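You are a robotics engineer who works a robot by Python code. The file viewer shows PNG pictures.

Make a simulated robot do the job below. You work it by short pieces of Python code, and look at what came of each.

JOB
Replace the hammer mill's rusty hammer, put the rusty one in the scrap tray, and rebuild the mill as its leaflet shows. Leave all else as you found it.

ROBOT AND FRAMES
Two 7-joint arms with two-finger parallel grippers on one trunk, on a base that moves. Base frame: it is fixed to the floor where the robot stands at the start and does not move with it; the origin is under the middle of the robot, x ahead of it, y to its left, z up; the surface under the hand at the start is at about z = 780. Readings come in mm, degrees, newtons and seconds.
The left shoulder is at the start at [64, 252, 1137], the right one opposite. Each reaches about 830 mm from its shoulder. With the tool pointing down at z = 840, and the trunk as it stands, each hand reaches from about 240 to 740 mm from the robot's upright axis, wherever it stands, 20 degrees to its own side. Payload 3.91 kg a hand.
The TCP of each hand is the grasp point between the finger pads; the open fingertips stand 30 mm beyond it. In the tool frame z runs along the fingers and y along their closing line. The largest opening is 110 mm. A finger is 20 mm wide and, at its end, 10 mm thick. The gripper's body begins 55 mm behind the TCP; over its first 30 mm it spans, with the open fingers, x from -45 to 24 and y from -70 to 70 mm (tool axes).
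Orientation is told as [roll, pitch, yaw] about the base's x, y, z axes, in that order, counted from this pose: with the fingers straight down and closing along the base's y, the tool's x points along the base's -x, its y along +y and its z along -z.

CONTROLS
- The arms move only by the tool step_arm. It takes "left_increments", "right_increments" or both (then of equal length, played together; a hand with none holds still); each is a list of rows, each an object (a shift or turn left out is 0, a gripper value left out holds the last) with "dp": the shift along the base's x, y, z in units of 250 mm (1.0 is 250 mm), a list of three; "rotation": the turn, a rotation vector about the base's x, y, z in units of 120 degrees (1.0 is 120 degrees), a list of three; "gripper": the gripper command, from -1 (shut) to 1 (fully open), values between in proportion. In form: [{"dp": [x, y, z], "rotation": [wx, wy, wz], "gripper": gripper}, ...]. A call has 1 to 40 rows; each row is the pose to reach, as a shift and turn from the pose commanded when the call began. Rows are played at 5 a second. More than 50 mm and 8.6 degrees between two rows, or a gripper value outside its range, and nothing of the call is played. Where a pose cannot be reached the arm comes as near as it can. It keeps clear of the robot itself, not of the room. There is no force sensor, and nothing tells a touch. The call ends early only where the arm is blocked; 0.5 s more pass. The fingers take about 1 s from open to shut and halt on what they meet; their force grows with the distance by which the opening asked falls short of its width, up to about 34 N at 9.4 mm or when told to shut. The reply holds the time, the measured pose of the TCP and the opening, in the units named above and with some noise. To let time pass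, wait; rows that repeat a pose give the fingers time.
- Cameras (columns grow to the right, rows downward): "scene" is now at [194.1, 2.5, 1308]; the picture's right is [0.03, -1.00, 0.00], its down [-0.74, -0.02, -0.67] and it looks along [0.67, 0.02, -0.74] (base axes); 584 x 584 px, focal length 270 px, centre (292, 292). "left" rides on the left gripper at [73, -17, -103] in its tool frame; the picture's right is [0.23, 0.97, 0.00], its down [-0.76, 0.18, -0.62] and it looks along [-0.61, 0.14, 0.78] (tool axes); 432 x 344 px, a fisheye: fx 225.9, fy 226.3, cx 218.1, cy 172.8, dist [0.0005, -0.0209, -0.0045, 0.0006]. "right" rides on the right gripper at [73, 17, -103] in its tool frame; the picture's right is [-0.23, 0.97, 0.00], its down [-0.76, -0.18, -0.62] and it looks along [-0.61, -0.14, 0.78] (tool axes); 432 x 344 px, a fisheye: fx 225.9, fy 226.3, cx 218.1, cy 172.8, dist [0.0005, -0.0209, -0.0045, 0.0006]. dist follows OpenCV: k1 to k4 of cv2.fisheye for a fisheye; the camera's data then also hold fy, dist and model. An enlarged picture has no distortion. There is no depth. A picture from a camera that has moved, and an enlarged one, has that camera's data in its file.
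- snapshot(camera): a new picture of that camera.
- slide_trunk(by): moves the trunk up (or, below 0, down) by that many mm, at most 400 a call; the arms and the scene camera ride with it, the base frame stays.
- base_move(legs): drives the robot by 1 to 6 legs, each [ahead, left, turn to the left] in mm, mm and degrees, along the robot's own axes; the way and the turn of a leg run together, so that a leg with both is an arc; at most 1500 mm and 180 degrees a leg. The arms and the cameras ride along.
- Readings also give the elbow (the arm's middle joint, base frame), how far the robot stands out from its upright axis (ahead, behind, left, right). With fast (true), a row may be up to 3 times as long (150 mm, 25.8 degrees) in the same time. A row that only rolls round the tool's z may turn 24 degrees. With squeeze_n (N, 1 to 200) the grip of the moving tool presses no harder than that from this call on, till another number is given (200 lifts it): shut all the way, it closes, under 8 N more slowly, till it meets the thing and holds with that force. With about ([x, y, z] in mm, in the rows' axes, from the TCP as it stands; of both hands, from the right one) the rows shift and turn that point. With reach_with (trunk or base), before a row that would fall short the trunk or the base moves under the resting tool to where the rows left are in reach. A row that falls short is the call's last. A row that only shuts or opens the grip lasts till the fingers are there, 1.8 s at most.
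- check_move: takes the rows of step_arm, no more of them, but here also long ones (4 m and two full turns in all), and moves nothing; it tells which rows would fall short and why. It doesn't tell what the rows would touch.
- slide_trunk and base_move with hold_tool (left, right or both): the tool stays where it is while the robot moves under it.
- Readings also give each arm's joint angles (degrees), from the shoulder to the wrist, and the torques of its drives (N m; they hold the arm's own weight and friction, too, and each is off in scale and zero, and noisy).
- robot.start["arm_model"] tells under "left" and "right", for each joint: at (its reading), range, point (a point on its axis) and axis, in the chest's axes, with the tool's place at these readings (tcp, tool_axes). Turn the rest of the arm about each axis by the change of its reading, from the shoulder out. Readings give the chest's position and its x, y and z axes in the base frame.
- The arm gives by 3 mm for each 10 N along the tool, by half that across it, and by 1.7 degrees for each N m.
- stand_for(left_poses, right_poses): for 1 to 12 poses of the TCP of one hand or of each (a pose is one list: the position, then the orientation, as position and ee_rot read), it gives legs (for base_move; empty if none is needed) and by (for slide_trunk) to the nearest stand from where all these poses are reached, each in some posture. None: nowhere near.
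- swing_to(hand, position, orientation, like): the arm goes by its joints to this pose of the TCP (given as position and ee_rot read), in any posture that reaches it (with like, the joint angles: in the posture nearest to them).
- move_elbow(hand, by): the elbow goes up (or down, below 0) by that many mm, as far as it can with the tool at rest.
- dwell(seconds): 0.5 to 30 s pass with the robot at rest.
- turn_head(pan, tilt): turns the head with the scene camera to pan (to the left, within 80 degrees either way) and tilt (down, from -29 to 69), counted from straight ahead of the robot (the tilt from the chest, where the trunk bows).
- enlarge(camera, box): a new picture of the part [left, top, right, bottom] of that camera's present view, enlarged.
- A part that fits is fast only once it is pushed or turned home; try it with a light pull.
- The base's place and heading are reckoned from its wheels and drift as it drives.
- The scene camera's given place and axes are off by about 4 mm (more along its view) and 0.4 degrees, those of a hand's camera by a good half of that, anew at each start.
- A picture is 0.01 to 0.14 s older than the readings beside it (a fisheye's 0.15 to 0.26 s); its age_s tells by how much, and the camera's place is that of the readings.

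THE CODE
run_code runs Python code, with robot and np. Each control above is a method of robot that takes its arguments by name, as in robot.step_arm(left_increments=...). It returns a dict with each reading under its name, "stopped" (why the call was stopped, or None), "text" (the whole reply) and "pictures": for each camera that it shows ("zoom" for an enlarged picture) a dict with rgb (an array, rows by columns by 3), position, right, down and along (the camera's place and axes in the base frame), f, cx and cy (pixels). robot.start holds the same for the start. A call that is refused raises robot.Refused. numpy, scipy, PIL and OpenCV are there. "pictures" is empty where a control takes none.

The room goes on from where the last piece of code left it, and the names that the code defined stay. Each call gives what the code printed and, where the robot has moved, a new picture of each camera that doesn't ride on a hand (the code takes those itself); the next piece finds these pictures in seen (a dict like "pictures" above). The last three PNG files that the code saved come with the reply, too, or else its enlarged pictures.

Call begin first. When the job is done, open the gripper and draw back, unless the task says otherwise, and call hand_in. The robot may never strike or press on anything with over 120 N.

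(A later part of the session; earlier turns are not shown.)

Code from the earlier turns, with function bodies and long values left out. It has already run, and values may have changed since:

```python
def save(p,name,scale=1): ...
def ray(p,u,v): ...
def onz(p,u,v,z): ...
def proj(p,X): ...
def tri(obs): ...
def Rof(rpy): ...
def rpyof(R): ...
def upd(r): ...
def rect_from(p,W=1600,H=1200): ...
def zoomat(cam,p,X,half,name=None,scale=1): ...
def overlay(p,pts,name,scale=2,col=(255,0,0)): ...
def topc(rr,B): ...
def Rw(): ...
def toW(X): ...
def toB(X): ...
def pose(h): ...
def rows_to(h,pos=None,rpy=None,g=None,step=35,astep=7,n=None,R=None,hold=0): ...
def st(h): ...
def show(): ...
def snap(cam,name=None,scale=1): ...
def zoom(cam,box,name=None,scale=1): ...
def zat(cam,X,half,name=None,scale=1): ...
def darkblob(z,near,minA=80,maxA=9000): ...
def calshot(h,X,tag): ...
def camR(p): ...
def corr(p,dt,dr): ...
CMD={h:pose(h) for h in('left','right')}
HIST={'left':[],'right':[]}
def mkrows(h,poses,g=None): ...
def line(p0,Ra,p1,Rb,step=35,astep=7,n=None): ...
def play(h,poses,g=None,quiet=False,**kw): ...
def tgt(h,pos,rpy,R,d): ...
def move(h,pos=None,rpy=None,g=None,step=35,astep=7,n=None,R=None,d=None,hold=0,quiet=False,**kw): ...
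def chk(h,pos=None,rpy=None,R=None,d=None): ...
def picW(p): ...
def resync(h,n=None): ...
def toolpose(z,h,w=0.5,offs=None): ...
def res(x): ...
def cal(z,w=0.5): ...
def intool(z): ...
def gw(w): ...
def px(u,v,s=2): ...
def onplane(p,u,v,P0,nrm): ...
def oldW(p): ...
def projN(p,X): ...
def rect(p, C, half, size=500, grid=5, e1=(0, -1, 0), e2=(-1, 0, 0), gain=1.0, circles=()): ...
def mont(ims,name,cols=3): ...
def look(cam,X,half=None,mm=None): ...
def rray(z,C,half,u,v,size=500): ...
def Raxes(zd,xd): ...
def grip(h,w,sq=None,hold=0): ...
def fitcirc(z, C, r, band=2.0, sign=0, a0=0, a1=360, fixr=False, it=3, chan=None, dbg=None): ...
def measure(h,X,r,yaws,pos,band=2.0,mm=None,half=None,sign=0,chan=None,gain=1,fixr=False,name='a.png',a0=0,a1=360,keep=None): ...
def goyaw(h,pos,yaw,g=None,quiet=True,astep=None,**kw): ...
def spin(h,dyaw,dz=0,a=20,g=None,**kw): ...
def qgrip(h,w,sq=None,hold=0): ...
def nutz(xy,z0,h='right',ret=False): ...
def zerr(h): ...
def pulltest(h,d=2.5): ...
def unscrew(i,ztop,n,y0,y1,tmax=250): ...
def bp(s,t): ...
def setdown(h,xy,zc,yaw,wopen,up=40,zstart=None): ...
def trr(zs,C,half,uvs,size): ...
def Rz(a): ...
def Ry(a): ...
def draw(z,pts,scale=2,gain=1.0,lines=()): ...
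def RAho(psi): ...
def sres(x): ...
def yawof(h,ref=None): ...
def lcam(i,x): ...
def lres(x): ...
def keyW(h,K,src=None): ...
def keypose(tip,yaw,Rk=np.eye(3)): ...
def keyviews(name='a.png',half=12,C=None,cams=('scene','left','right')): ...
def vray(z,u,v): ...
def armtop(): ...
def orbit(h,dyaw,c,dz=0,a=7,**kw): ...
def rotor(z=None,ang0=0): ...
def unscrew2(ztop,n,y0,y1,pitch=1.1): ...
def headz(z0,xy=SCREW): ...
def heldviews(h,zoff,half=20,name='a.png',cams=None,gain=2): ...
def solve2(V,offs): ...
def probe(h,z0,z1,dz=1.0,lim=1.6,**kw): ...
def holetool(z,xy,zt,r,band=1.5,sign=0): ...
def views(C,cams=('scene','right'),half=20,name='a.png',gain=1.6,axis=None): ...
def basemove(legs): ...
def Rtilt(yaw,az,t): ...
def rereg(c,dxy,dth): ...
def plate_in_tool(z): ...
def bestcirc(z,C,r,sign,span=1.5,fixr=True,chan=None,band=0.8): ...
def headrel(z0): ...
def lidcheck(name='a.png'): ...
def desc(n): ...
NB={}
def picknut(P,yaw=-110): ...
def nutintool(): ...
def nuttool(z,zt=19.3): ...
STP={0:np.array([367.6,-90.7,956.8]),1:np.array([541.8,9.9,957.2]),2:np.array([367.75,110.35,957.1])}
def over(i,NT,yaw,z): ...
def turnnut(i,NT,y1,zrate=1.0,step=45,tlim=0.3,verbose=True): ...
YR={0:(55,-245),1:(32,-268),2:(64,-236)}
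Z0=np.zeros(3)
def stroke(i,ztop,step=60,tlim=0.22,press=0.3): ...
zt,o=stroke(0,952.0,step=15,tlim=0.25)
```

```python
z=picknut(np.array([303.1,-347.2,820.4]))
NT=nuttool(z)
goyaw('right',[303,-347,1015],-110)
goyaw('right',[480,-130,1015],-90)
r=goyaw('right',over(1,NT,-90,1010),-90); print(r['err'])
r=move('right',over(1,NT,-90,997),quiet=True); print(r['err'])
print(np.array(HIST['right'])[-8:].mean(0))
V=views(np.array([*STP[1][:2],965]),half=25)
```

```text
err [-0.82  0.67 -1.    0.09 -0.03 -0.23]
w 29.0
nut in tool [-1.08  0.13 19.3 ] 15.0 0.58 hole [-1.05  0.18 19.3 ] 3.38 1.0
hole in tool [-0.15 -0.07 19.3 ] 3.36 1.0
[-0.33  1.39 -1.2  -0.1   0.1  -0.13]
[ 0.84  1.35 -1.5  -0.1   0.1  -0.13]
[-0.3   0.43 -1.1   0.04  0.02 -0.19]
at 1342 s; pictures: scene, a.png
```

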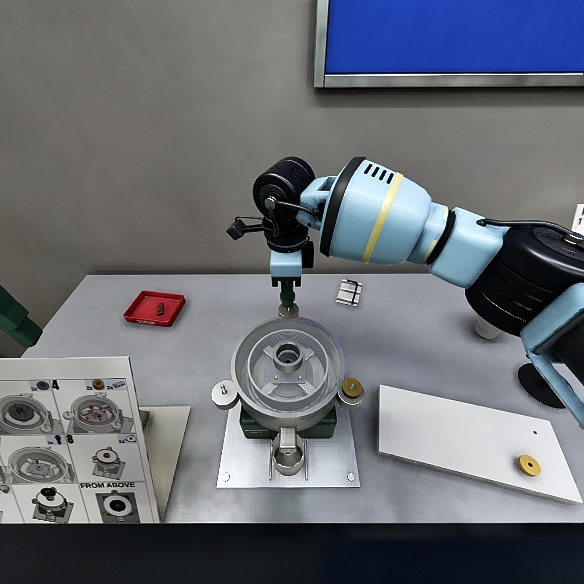

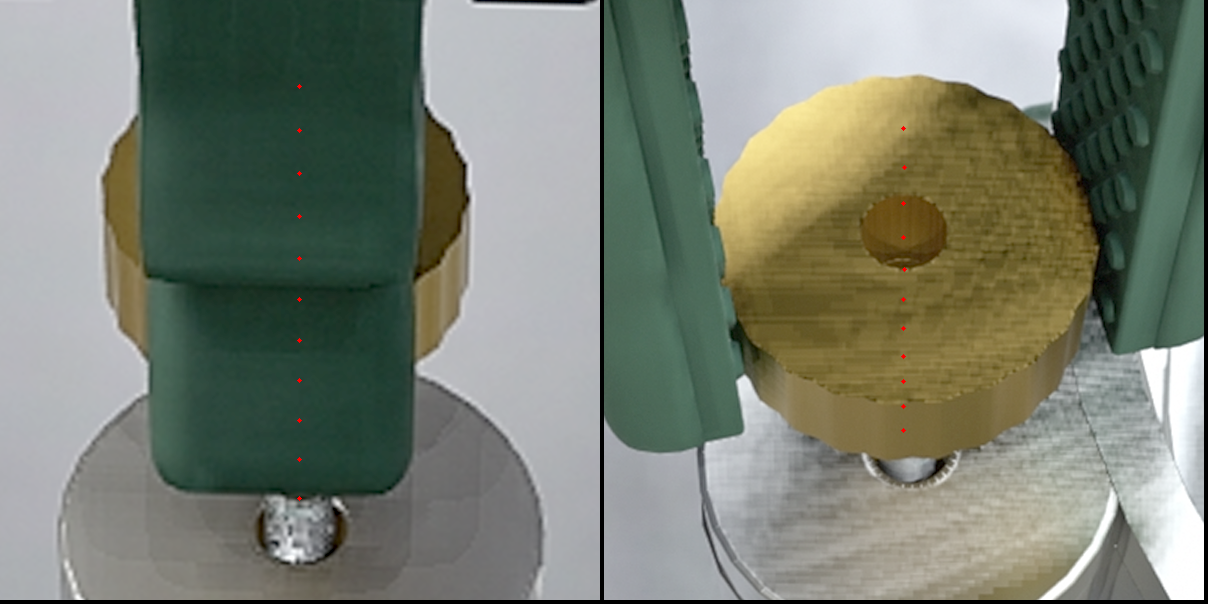

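```python
print(np.array(HIST['right'])[-6:])
CMD['right']=(CMD['right'][0]+np.array([0,1.1,-1.1]),CMD['right'][1]); HIST['right']=[]
r=move('right',over(1,NT,-90,996),quiet=True); print(r['err'])
V=views(np.array([*STP[1][:2],965]),half=25,name='b.png')
o=probe('right',993,988,dz=1,lim=1.6); print(o[:,:2].T)
if o[-1,0]<=988.01 and o[-1,1]<1.3:
    o=probe('right',986,978,dz=2,lim=1.6); print(o[:,:2].T)
    if o[-1,1]<1.3:
        o=probe('right',977,971,dz=1,lim=1.6); print(o[:,:2].T)
show()
V=views(np.array([*STP[1][:2],950]),half=25)
```

```text
[[-0.82  0.67 -1.    0.09 -0.03 -0.23]
 [-0.41  0.7  -1.2   0.09 -0.03 -0.23]
 [-1.21 -1.27 -0.7   0.13  0.06 -0.23]
 [ 0.4  -0.   -2.3  -0.1   0.1  -0.13]
 [-0.33  1.39 -1.2  -0.1   0.1  -0.13]
 [ 0.84  1.35 -1.5  -0.1   0.1  -0.13]]
[ 0.2   0.4  -0.4   0.    0.1  -0.13]
[[993.   992.   991.   990.   989.   988.  ]
 [  0.53  -0.12   0.83  -0.17   0.68   0.08]]
[[986.   984.   982.   980.   978.  ]
 [  0.23  -0.02   0.53  -0.52   0.33]]
[[977.   976.   975.   974.   973.   972.  ]
 [ -0.27   0.68   1.18  -0.22   0.76   1.76]]
t 1350.4 chest [  35.01    2.9  1177.7 ]
  left [ 328.8  329.8 1148.3] [-0.1  0.1 10.1] w 109.7 q [135.0, 73.3, -78.7, 128.7, 116.1, -110.2, 71.0] elb [ 167.27  566.   1219.4 ]
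  right [541.    9.3 973.5] [ -0.1   0.1 -90.2] w 29.0 q [108.5, 6.3, -83.2, 72.2, -96.5, 94.4, -24.5] elb [ 388.43 -254.99 1140.  ]
at 1350 s; pictures: scene, b.png, a.png
```

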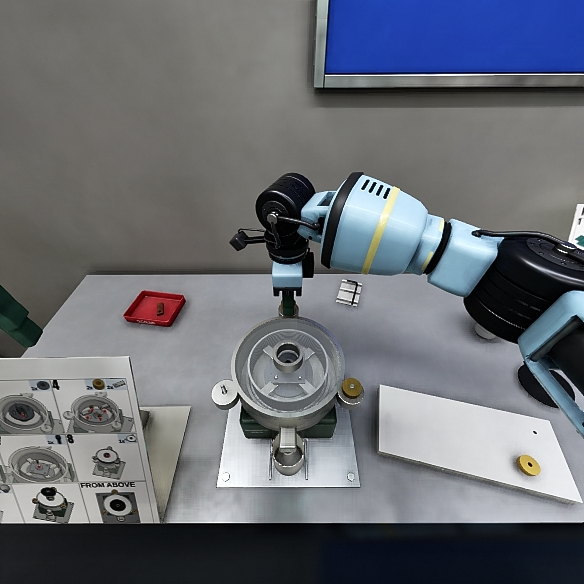

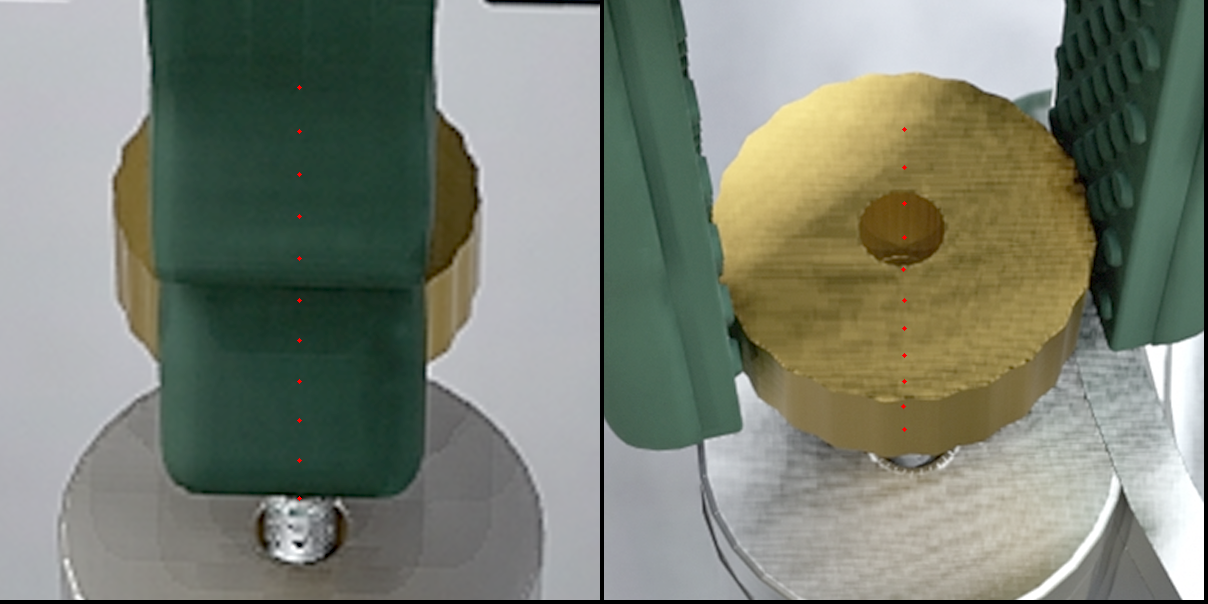

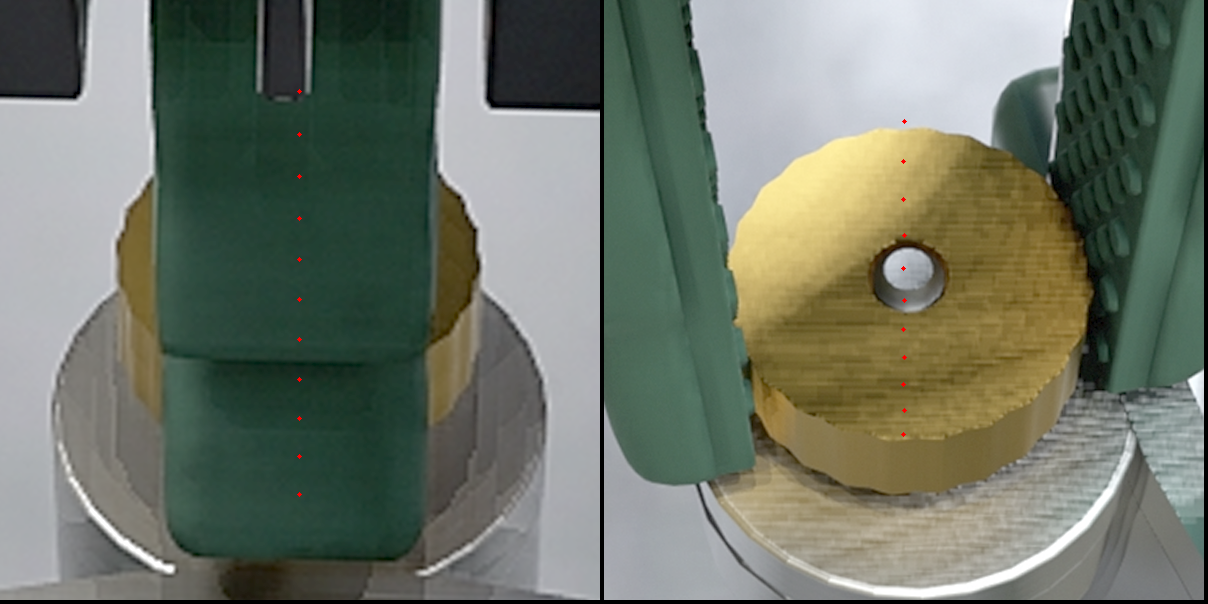

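```python
move('right',over(1,NT,-90,972.5),quiet=True); HIST['right'].pop()
T7=0.12
o=turnnut(1,NT,-268,tlim=0.3)
e,dp=pulltest('right',3.8); print(e,dp); move('right',d=[0,0,-2.5],quiet=True); HIST['right'].pop()
zt=955.5
if e<-0.8 or dp<2:
    for k in range(3):
        zt,o=stroke(1,zt)
        if o[-1,0]>YR[1][1]+1 or abs(o[-1,4]-T7)>0.22: break
print(zt)
```

```text
[[-135.   -180.   -225.   -268.  ]
 [ 972.38  972.25  972.12  972.01]
 [   1.02    1.05    0.97    1.99]
 [   0.07    0.27    0.27   -0.03]
 [   0.15    0.16    0.11    0.19]]
-2.178727685189415 0.0
seen (np.float64(955.48), np.float64(14.83), 0.88) expected 955.5
[[ -28.    -88.   -148.   -208.   -268.  ]
 [ 974.63  974.46  974.29  974.13  973.96]
 [   0.57    0.54    0.51    1.27    1.24]
 [  -0.13   -0.13   -0.03   -0.13   -0.33]
 [   0.19    0.22    0.21    0.16    0.12]]
seen (np.float64(955.42), np.float64(14.76), 0.89) expected 954.66
[[ -28.    -88.   -148.   -208.   -268.  ]
 [ 974.1   973.93  973.76  973.6   973.43]
 [   0.2     0.17    0.24   -0.4    -0.43]
 [  -0.13   -0.23   -0.13   -0.43   -0.03]
 [   0.05    0.19    0.19    0.12    0.12]]
seen (np.float64(954.89), np.float64(14.77), 0.9) expected 954.13
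[[ -28.    -88.   -148.   -208.   -268.  ]
 [ 973.57  973.4   973.23  973.07  972.9 ]
 [   1.33    0.1     0.07    0.23    0.3 ]
 [   0.07   -0.13    0.17   -0.33   -0.13]
 [   0.13    0.2     0.11    0.16   -0.05]]
953.6005866666666
at 1388 s; pictures: scene, 2538_zoom.png, 2551_zoom.png, 2564_zoom.png
```

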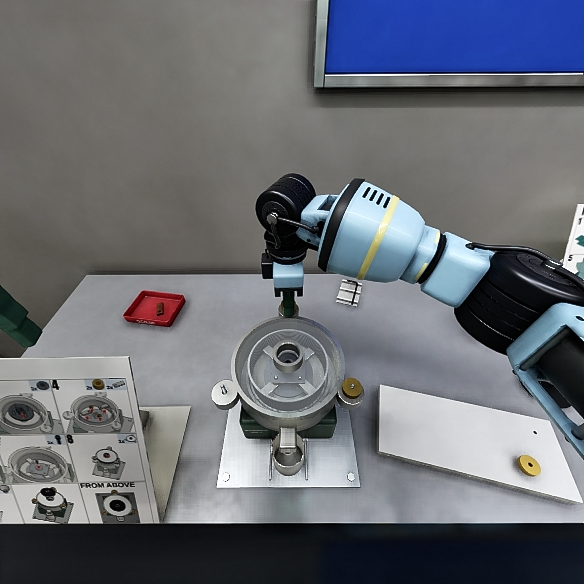

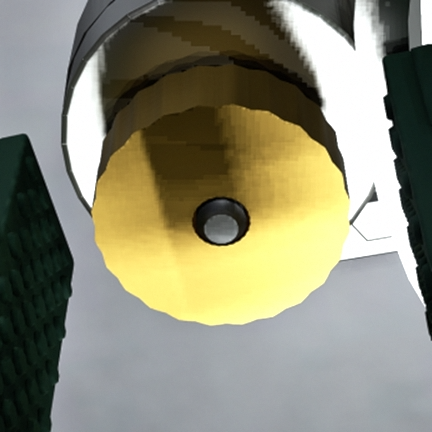

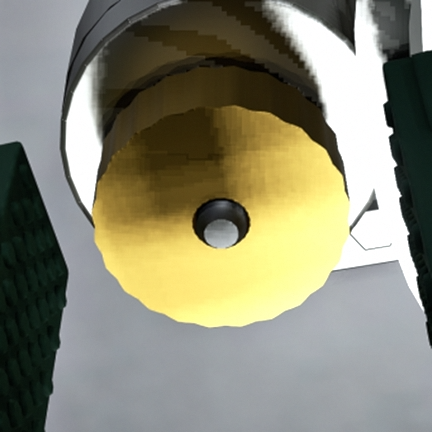

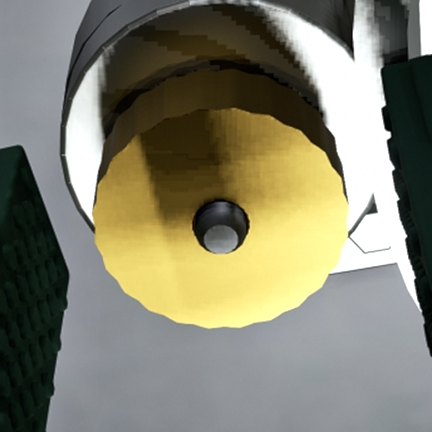

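```python
zt=953.0
for k in range(2):
    zt,o=stroke(1,zt,step=30 if k==0 else 15,tlim=0.25)
    if o[-1,0]>YR[1][1]+1 or abs(o[-1,4]-T7)>0.25: break
print(zt)
print([round(upd(robot.dwell(seconds=0.5))['right_joint torques'][6],3) for k in range(4)])
```

```text
seen (np.float64(953.16), np.float64(14.83), 0.91) expected 953.0
[[   2.    -28.    -58.    -88.   -118.   -148.   -178.   -208.   -238.
  -268.  ]
 [ 972.28  972.2   972.11  972.03  971.95  971.86  971.78  971.7   971.61
   971.53]
 [  -0.58   -0.6    -0.61   -0.63   -0.55   -0.56   -0.58   -0.6    -0.61
    -0.63]
 [  -0.13   -0.23   -0.33   -0.13   -0.13    0.07   -0.03   -0.13   -0.03
    -0.13]
 [   0.12    0.13    0.17    0.1     0.12    0.08    0.13    0.09    0.16
     0.13]]
seen (np.float64(954.34), np.float64(14.9), 0.88) expected 952.23
[[ 17.     2.   -13.   -28.   -43.   -58.  ]
 [971.49 971.45 971.41 971.36 971.32 971.28]
 [  0.51   0.55   0.59  -0.36  -0.32  -0.28]
 [  0.07   0.07   0.07   0.27   0.37   0.37]
 [  0.08   0.1    0.14   0.18   0.31   0.42]]
951.9806666666666
[0.32, 0.25, 0.17, 0.17]
at 1412 s; pictures: scene, 2578_zoom.png, 2596_zoom.png
```

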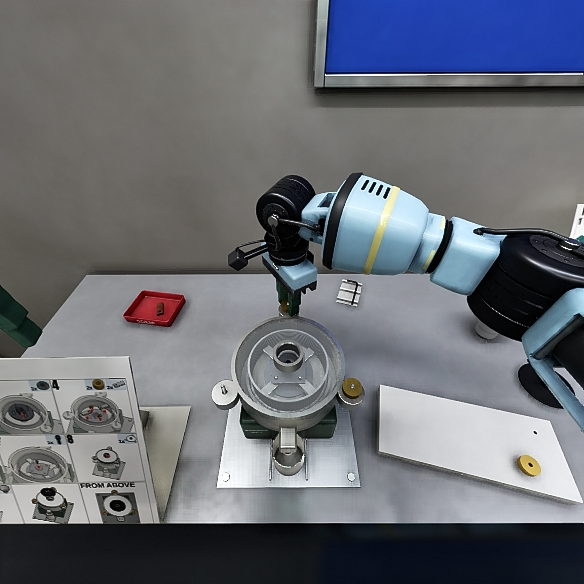

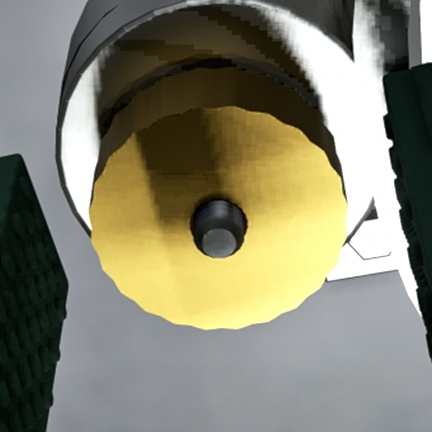

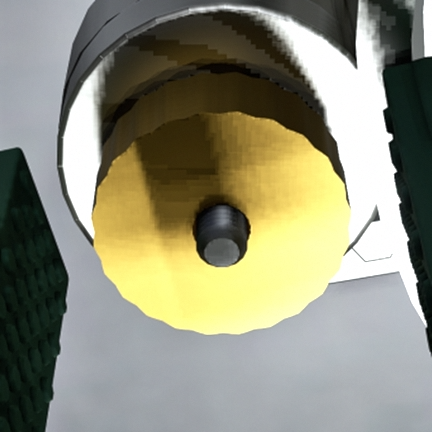

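```python
qgrip('right',44); print(nutz(STP[1][:2],952))
move('right',[*STP[1][:2],1015],quiet=True)
goyaw('right',[480,-130,1015],-50)
goyaw('right',[320,-350,1000],-20)
goyaw('right',[290.8,-400.6,875],-20); qgrip('right',60)
print(np.array(HIST['right'])[-6:].mean(0)); resync('right',6)
NB[2]=measure('right',[290.8,-400.6,820],15,[-20,-200,-110],[290.8,-400.6,875],band=3,chan=(1,0,-1),sign=-1,name='b.png')
print(np.array(HIST['right'])[-6:].mean(0))
```

```text
(np.float64(950.34), np.float64(14.8), 0.83)
[-0.34  0.25  0.06 -0.04 -0.01 -0.05]
resync right [-0.34  0.25  0.06 -0.04 -0.01 -0.05] 6
   -20 [ 290.49 -400.67  820.  ] 14.95 0.6
   -200 [ 291.06 -400.33  820.  ] 14.94 0.59
   -110 [ 291.15 -400.2   820.  ] 14.97 0.78
tri [ 290.86 -400.48  819.52] [0.37, 0.26, 0.18]
[ 0.4  -0.09 -0.11  0.   -0.1   0.03]
at 1425 s; pictures: scene, b.png
```

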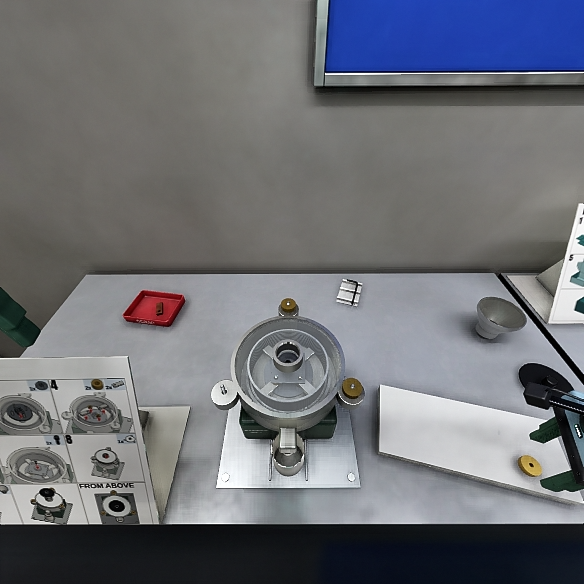

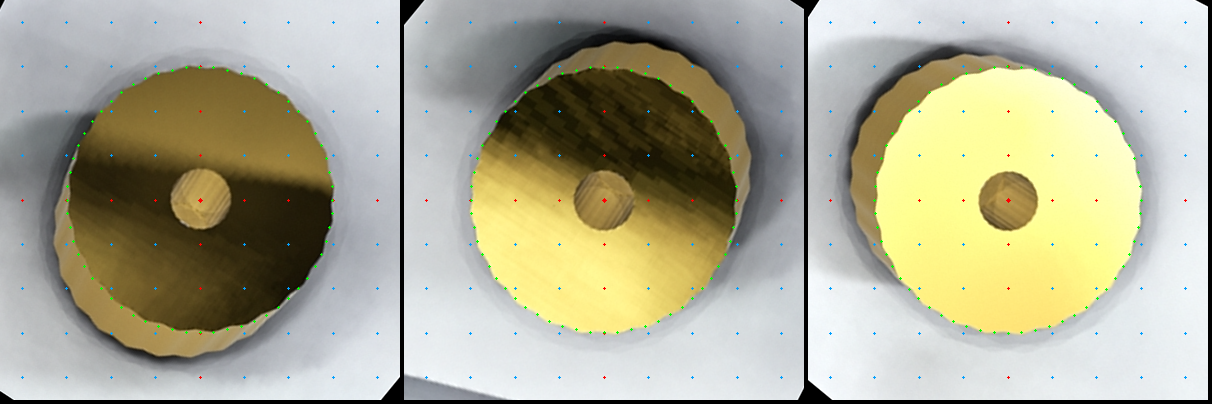

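```python
z=picknut(np.array([290.85,-400.45,820.3]))
NT=nuttool(z)
goyaw('right',[300,-380,1020],-110)
goyaw('right',[360,-100,1020],-90)
r=goyaw('right',over(2,NT,-90,1020),-90); print(r['err'])
r=move('right',over(2,NT,-90,1005),quiet=True); print(r['err'])
r=move('right',over(2,NT,-90,997),quiet=True); print(r['err'])
print(np.array(HIST['right'])[-8:].mean(0))
V=views(np.array([*STP[2][:2],965]),half=25)
```

```text
err [ 0.71  0.36  0.9   0.09 -0.03 -0.13]
w 28.9
nut in tool [ 1.27 -0.22 19.3 ] 14.7 0.61 hole [ 1.35 -0.14 19.3 ] 3.33 1.0
hole in tool [ 0.47  0.12 19.3 ] 3.32 1.0
[-0.54 -1.57 -0.   -0.   -0.1  -0.33]
[ 0.72 -1.9   0.5   0.3  -0.2  -0.33]
[ 0.53 -1.96 -0.6  -0.   -0.1  -0.23]
[-0.04 -1.19  0.16  0.08 -0.09 -0.21]
at 1436 s; pictures: scene, a.png
```

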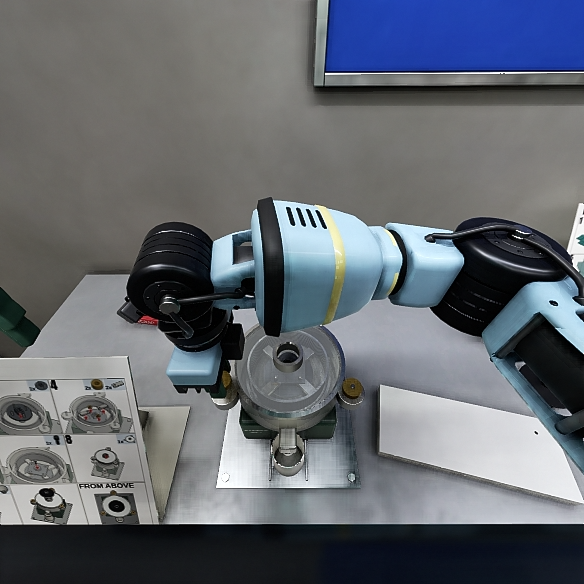

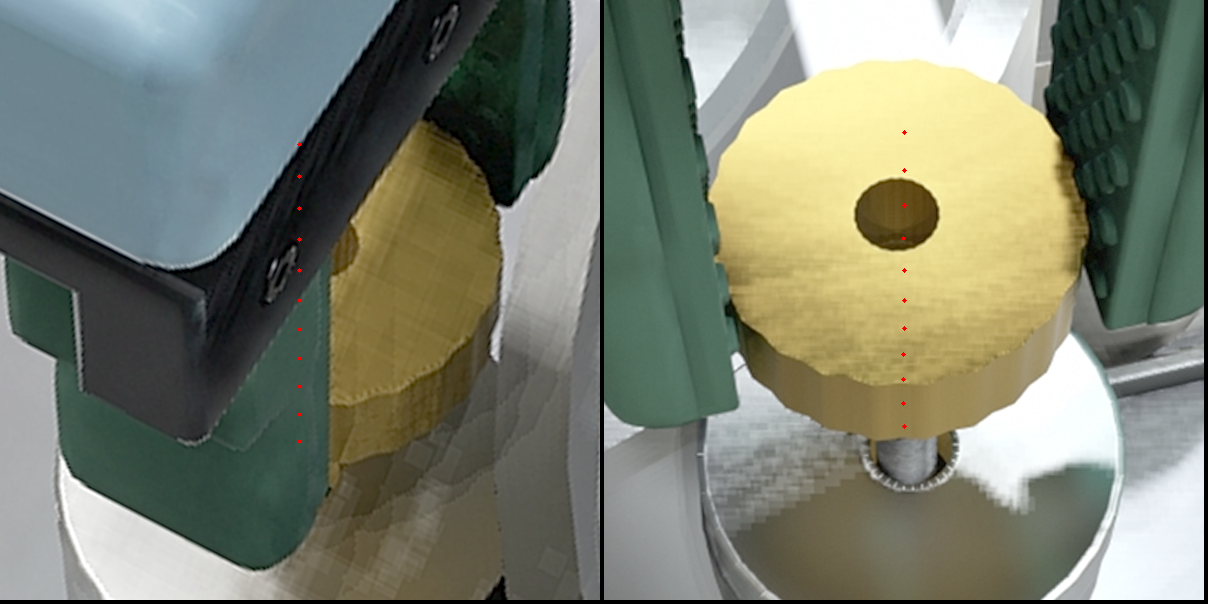

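```python
CMD['right']=(CMD['right'][0]+np.array([0.4,-1.6,0]),CMD['right'][1]); HIST['right']=[]
r=move('right',over(2,NT,-90,996),quiet=True); print(r['err'])
V=views(np.array([*STP[2][:2],965]),half=25,name='b.png')
o=probe('right',993,988,dz=1,lim=1.6); print(o[:,:2].T)
if o[-1,0]<=988.01 and o[-1,1]<1.3:
    o=probe('right',986,978,dz=2,lim=1.6); print(o[:,:2].T)
    if o[-1,1]<1.3:
        o=probe('right',977,971,dz=1,lim=1.6); print(o[:,:2].T)
show()
V=views(np.array([*STP[2][:2],950]),half=25)
```

```text
[-0.59  0.51  0.7   0.1  -0.2  -0.23]
[[993.   992.   991.   990.   989.   988.  ]
 [ -0.53  -0.43  -0.93  -0.18  -0.63  -1.48]]
[[986.   984.   982.   980.   978.  ]
 [ -0.57  -0.37  -0.42  -0.48   0.02]]
[[977.   976.   975.   974.  ]
 [ -0.9    0.07   1.07   2.02]]
t 1444.8 chest [  37.41    2.32 1174.9 ]
  left [ 329.   329.7 1150. ] [-0.1  0.1 10.1] w 109.7 q [136.3, 73.2, -79.3, 128.6, 116.5, -110.2, 71.0] elb [ 167.08  564.99 1221.2 ]
  right [367.4 111.2 976.2] [  0.2   0.1 -90.3] w 28.9 q [110.7, -3.9, -87.5, 95.1, -92.9, 92.9, 9.1] elb [ 387.71 -194.74 1152.2 ]
at 1445 s; pictures: scene, b.png, a.png
```

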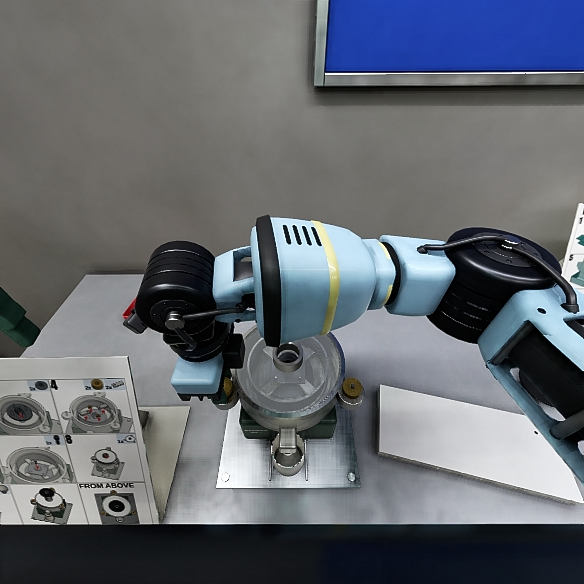

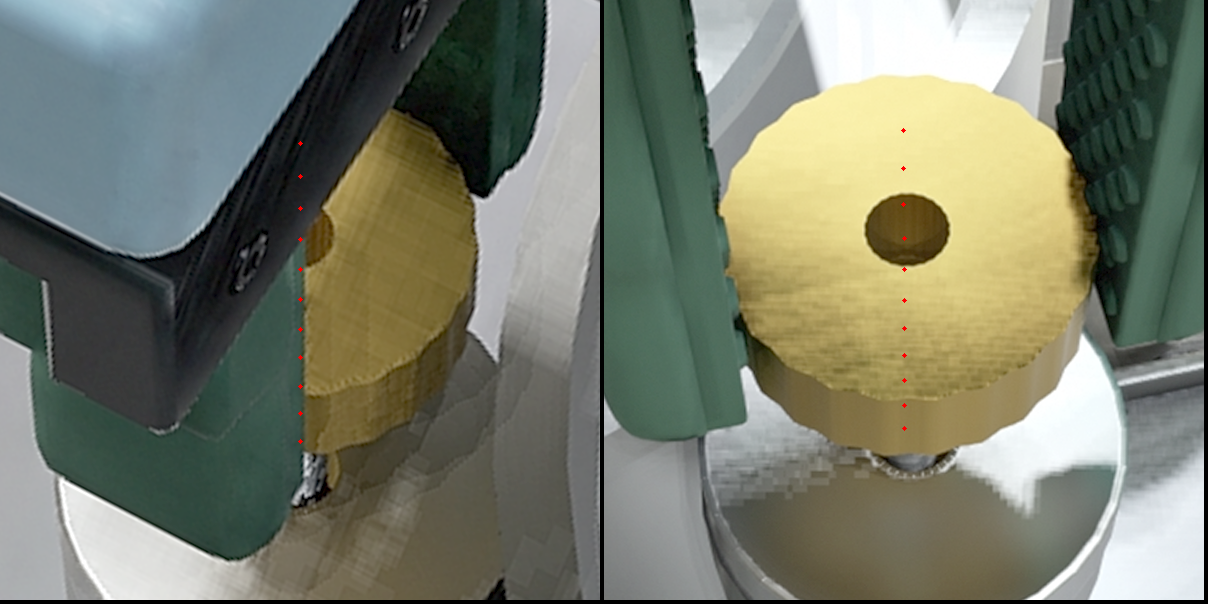

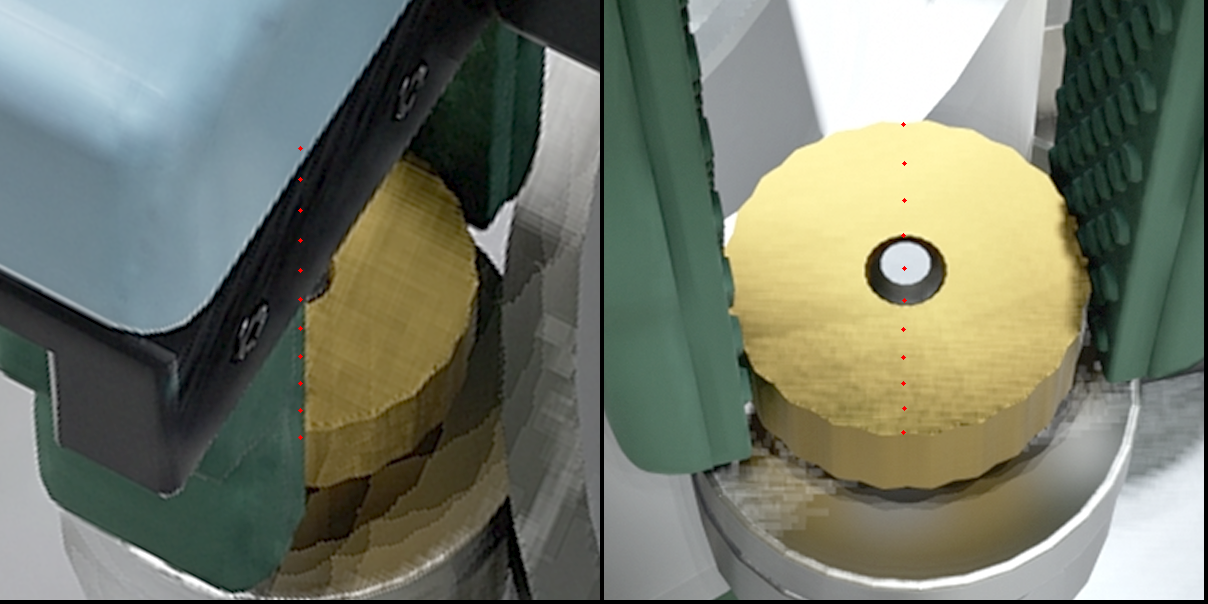

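```python
move('right',over(2,NT,-90,974.6),quiet=True); HIST['right'].pop()
T7=0.12
o=turnnut(2,NT,-236,tlim=0.3)
e,dp=pulltest('right',3.8); print(e,dp); move('right',d=[0,0,-2.5],quiet=True); HIST['right'].pop()
zt=955.7
if e<-0.8 or dp<2:
    for k in range(3):
        zt,o=stroke(2,zt)
        if o[-1,0]>YR[2][1]+1 or abs(o[-1,4]-T7)>0.22: break
print(zt)
```

```text
[[-135.   -180.   -225.   -236.  ]
 [ 974.48  974.35  974.22  974.19]
 [   1.62    1.65    1.67    1.61]
 [  -0.03   -0.33   -0.23   -0.33]
 [   0.13    0.16    0.19    0.16]]
-1.7879507622509436 0.10000000000002274
seen (np.float64(953.74), np.float64(14.77), 0.92) expected 955.7
[[   4.    -56.   -116.   -176.   -236.  ]
 [ 974.05  973.88  973.72  973.55  973.38]
 [   0.65    0.52    0.38    0.45    0.42]
 [  -0.23    0.07   -0.03   -0.13   -0.33]
 [   0.13    0.16    0.13    0.1     0.11]]
seen (np.float64(954.13), np.float64(14.9), 0.98) expected 954.08
[[   4.    -56.   -116.   -176.   -236.  ]
 [ 973.23  973.07  972.9   972.73  972.57]
 [   0.27    0.93    0.4    -0.03    0.23]
 [  -0.03   -0.33   -0.33   -0.13    0.07]
 [   0.23    0.17    0.16    0.18    0.15]]
seen (np.float64(953.39), np.float64(14.87), 0.98) expected 953.27
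[[   4.    -56.   -116.   -176.   -236.  ]
 [ 972.45  972.28  972.12  971.95  971.78]
 [   0.05   -0.38   -1.32   -0.95   -0.48]
 [  -0.13   -0.13   -0.13   -0.13    0.07]
 [   0.16    0.12    0.12    0.04    0.05]]
952.4836266666665
at 1483 s; pictures: scene, 2703_zoom.png, 2716_zoom.png, 2729_zoom.png
```

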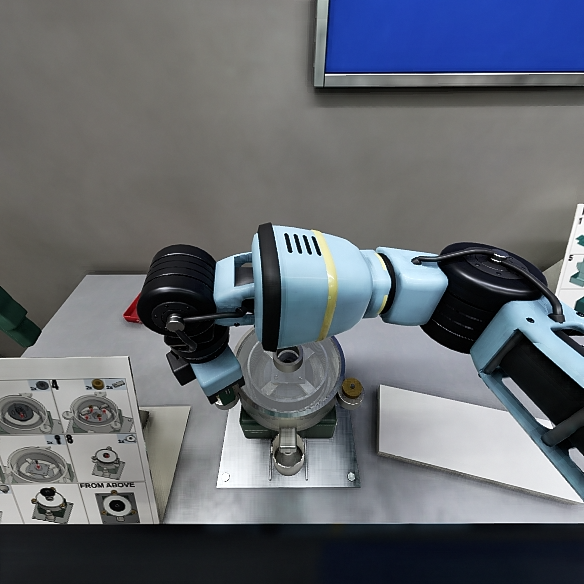

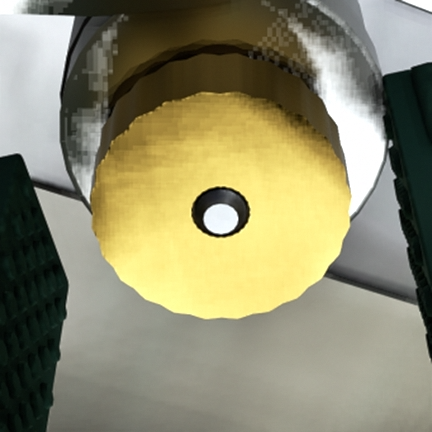

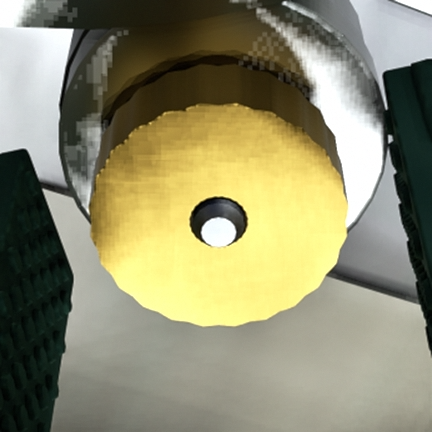

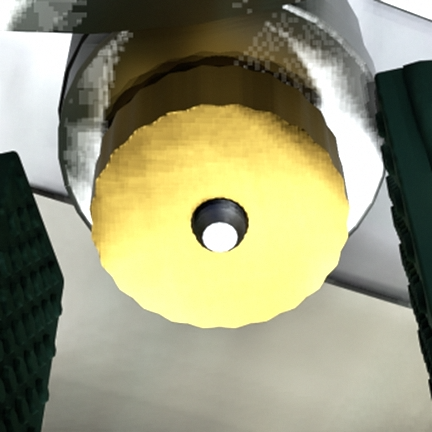

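```python
zt=953.0
for k in range(2):
    zt,o=stroke(2,zt,step=30 if k==0 else 15,tlim=0.25)
    if o[-1,0]>YR[2][1]+1 or abs(o[-1,4]-T7)>0.25: break
print(zt)
print([round(upd(robot.dwell(seconds=0.5))['right_joint torques'][6],3) for k in range(4)])
```

```text
seen (np.float64(951.35), np.float64(14.77), 0.97) expected 953.0
[[  34.      4.    -26.    -56.    -86.   -116.   -146.   -176.   -206.
  -236.  ]
 [ 971.56  971.47  971.39  971.31  971.22  971.14  971.06  970.97  970.89
   970.81]
 [  -1.36   -1.37   -0.19   -0.11   -1.02   -1.04   -1.06   -0.27   -0.29
    -0.21]
 [  -0.23   -0.23   -0.33   -0.03   -0.23   -0.13   -0.13   -0.13   -0.03
    -0.33]
 [   0.12    0.14    0.19    0.06    0.12    0.24    0.2     0.12    0.07
     0.11]]
seen (np.float64(951.05), np.float64(14.84), 1.0) expected 951.51
[[ 49.    34.    19.     4.   -11.   -26.   -41.   -56.  ]
 [971.26 971.22 971.18 971.13 971.09 971.05 971.01 970.97]
 [ -1.26  -1.22  -1.28  -1.23  -1.19  -1.25  -0.61  -0.57]
 [ -0.13  -0.13  -0.03  -0.03  -0.13   0.17   0.27   0.57]
 [  0.12   0.13   0.18   0.17   0.04   0.26   0.35   0.39]]
950.9906666666665
[0.44, 0.27, 0.23, 0.23]
at 1509 s; pictures: scene, 2743_zoom.png, 2761_zoom.png
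```

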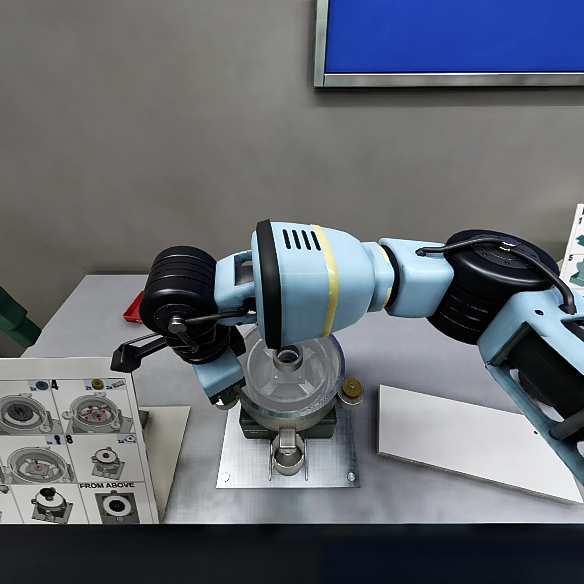

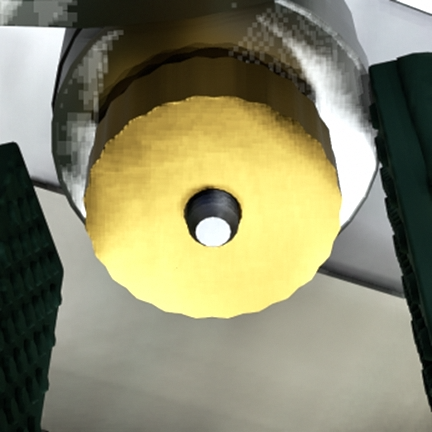

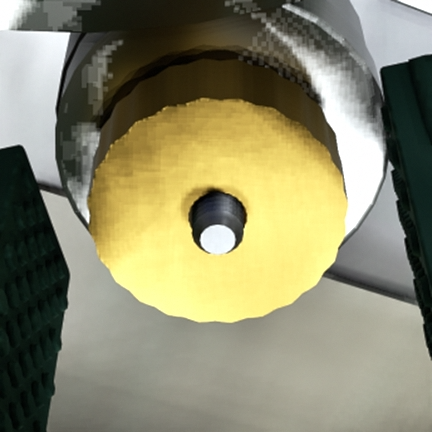

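```python
qgrip('right',44); move('right',[*STP[2][:2],1015],quiet=True)
for i in (0,1):
    r=goyaw('right',[*STP[i][:2],1015],-30); 
    move('right',[*STP[i][:2],990],quiet=True); resync('right',3)
    r=move('right',[*STP[i][:2],971.5],quiet=True); print(r['err'],nutz(STP[i][:2],952))
    qgrip('right',0,hold=1)
    o=turnnut(i,Z0,-46,zrate=0,step=4,tlim=0.24)
    qgrip('right',44,hold=1); move('right',[*STP[i][:2],1015],quiet=True)
show()
```

```text
resync right [ 0.3   0.72 -0.67  0.25 -0.08  0.14] 3
[-0.77 -0.72 -0.3  -0.15  0.25  0.03] (np.float64(947.54), np.float64(14.71), 0.63)
[[-33.86 -37.86]
 [971.5  971.5 ]
 [  0.2    0.2 ]
 [  0.13   0.63]
 [  0.32   0.41]]
resync right [-1.38  0.37 -0.43 -0.11  0.26 -0.14] 3
[ 1.16  0.43 -0.4   0.04  0.01  0.01] (np.float64(946.53), np.float64(14.21), 1.0)
[[-34.14 -38.14]
 [971.5  971.5 ]
 [ -0.2   -0.3 ]
 [  0.31   0.81]
 [  0.34   0.41]]
t 1523.0 chest [  36.27    2.26 1177.2 ]
  left [ 328.4  328.6 1149.3] [-0.1  0.1 10.1] w 109.7 q [135.9, 73.3, -79.5, 128.7, 116.3, -110.0, 70.9] elb [ 165.99  562.85 1222.9 ]
  right [ 542.2   10.5 1016.2] [ -0.2   0.  -38. ] w 44.1 q [113.4, 5.9, -83.0, 71.6, -92.3, 96.7, -76.6] elb [ 386.87 -252.45 1171.9 ]
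at 1523 s; pictures: scene, 2786_zoom.png, 2796_zoom.png
```

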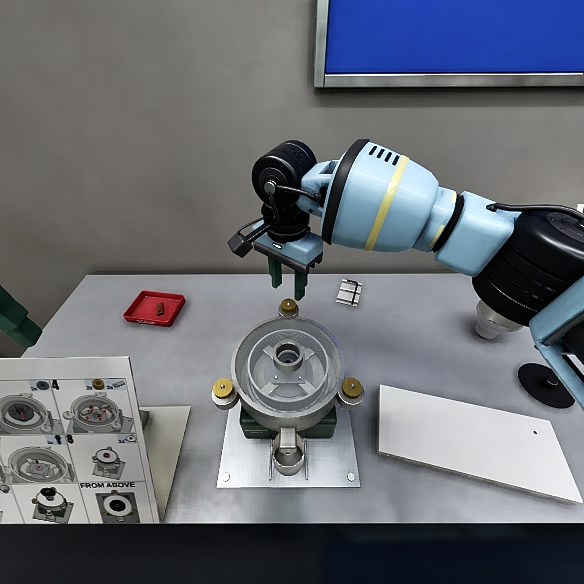

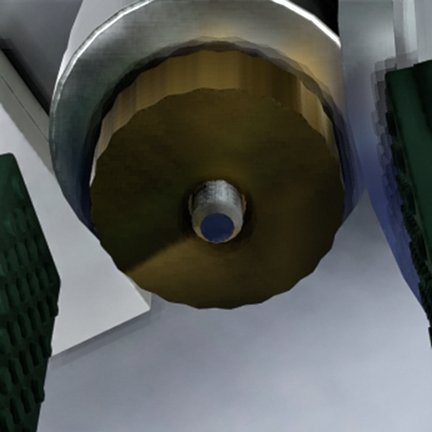

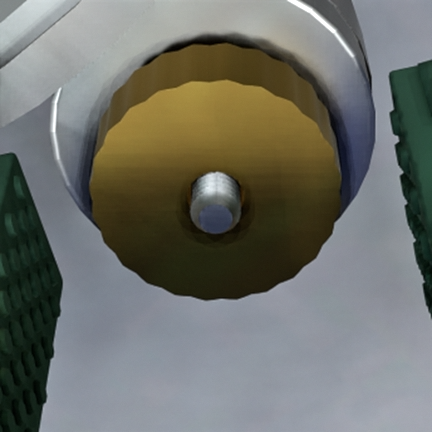

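```python
goyaw('right',[560,-300,1015],-90); qgrip('right',110)
goyaw('right',[590,-490,940],-90)
HP_=measure('right',[590,-490,866.5],49.5,[-10,-150,-90],[590,-490,940],band=2.5,name='a.png',mm=60,half=60)
print(np.array(HIST['right'])[-6:].mean(0)); show()
```

```text
-10 [ 591.01 -489.66  866.5 ] 48.5 0.53
   -150 [ 590.06 -489.86  866.5 ] 48.41 0.49
   -90 [ 589.85 -490.2   866.5 ] 48.41 0.48
tri [ 590.35 -489.59  867.81] [0.21, 0.27, 0.36]
[ 1.42 -0.18  0.25  0.02 -0.01 -0.02]
t 1533.7 chest [  36.87    2.67 1175.5 ]
  left [ 329.1  328.9 1149.3] [-0.1  0.1 10.1] w 109.7 q [136.4, 73.2, -79.2, 128.6, 116.7, -110.3, 71.0] elb [ 169.5   563.36 1221.  ]
  right [ 591.7 -490.8  940.7] [  0.   -0.2 -90.1] w 109.7 q [106.7, 51.8, -83.7, 58.2, -94.2, 88.4, -83.7] elb [ 281.87 -491.93 1144.1 ]
at 1534 s; pictures: scene, a.png
```

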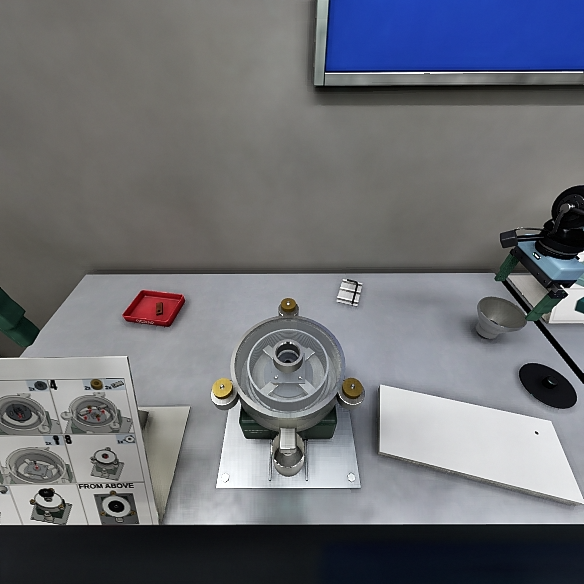

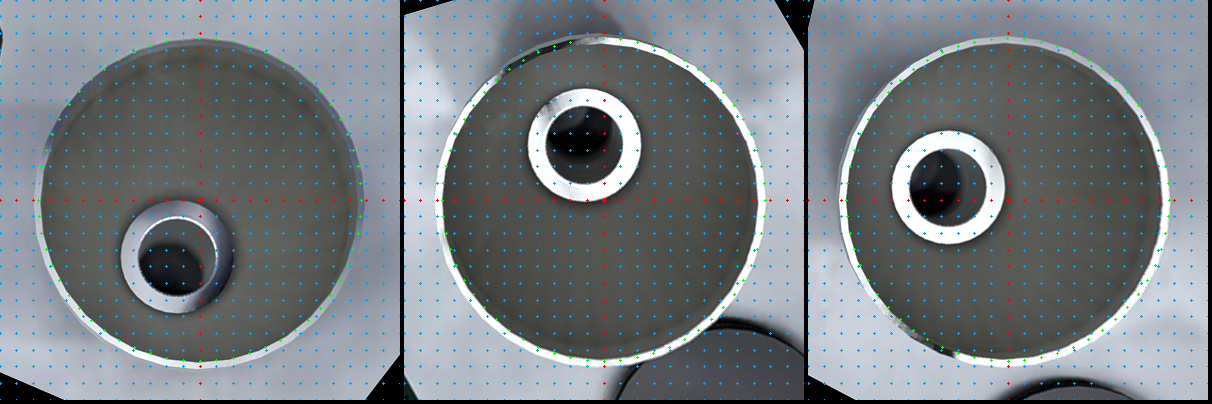

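```python
resync('right',5)
HP_=measure('right',[590,-490,866.5],47.5,[-10,-150,-90],[590,-490,940],band=2.5,sign=1,name='a.png',mm=60,half=60)
print(np.array(HIST['right'])[-6:].mean(0))
```

```text
resync right [ 1.63 -0.34  0.06  0.06 -0.04 -0.05] 5
   -10 [ 590.97 -489.5   866.5 ] 48.32 0.49
   -150 [ 589.93 -488.94  866.5 ] 47.27 0.91
   -90 [ 589.73 -489.33  866.5 ] 47.4 0.92
tri [ 590.23 -488.96  867.79] [0.38, 0.27, 0.41]
[ 0.27 -0.05  0.7   0.02  0.06  0.09]
at 1541 s; pictures: scene, a.png
```

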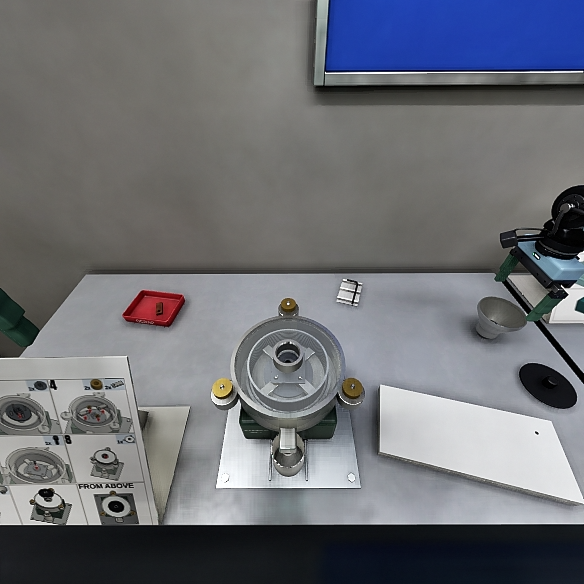

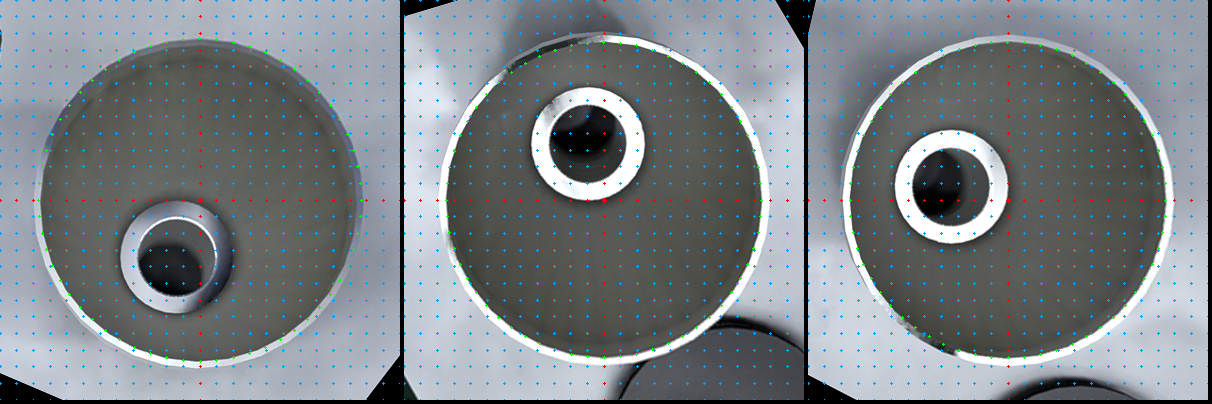

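```python
r=move('right',[590,-489.2,902],quiet=True,step=20); print(r['err'])
o=probe('right',897,889,dz=2,lim=1.8); print(o[:,:2].T)
if o[-1,0]<889.1 and o[-1,1]<1.6:
    r=move('right',[590,-489.2,880.3],quiet=True,step=5); print(r['err'])
    save(look('scene',np.array([590,-489.2,850]),mm=80),'b.png',1)
    r=qgrip('right',0,sq=25,hold=2); print(r['right_width'])
    r=move('right',[590,-489.2,900],quiet=True,step=7); print(r['err'],r['right_width'])
    upd(robot.dwell(seconds=0.5))
    zH=look('right',np.array([590,-489.2,886]),mm=60); save(zH,'a.png',1)
    C,rr,q=fitcirc(intool(zH),[0,0,13.8],47.5,2.5,1); print(C,rr,q)
    save(look('scene',np.array([590,-489.2,850]),mm=80),'c.png',1)
```

```text
[ 0.57 -0.05  0.5  -0.    0.2   0.07]
[[897.   895.   893.   891.   889.  ]
 [  0.24   0.54  -0.06   0.79   0.19]]
[ 0.06 -0.42 -0.1  -0.    0.2   0.07]
101.3
[-0.85  1.07  0.5  -0.1   0.1   0.07] 101.3
[ 0.64  0.13 13.8 ] 46.97832602443216 0.7416666666666667
at 1547 s; pictures: scene, b.png, a.png, c.png
```

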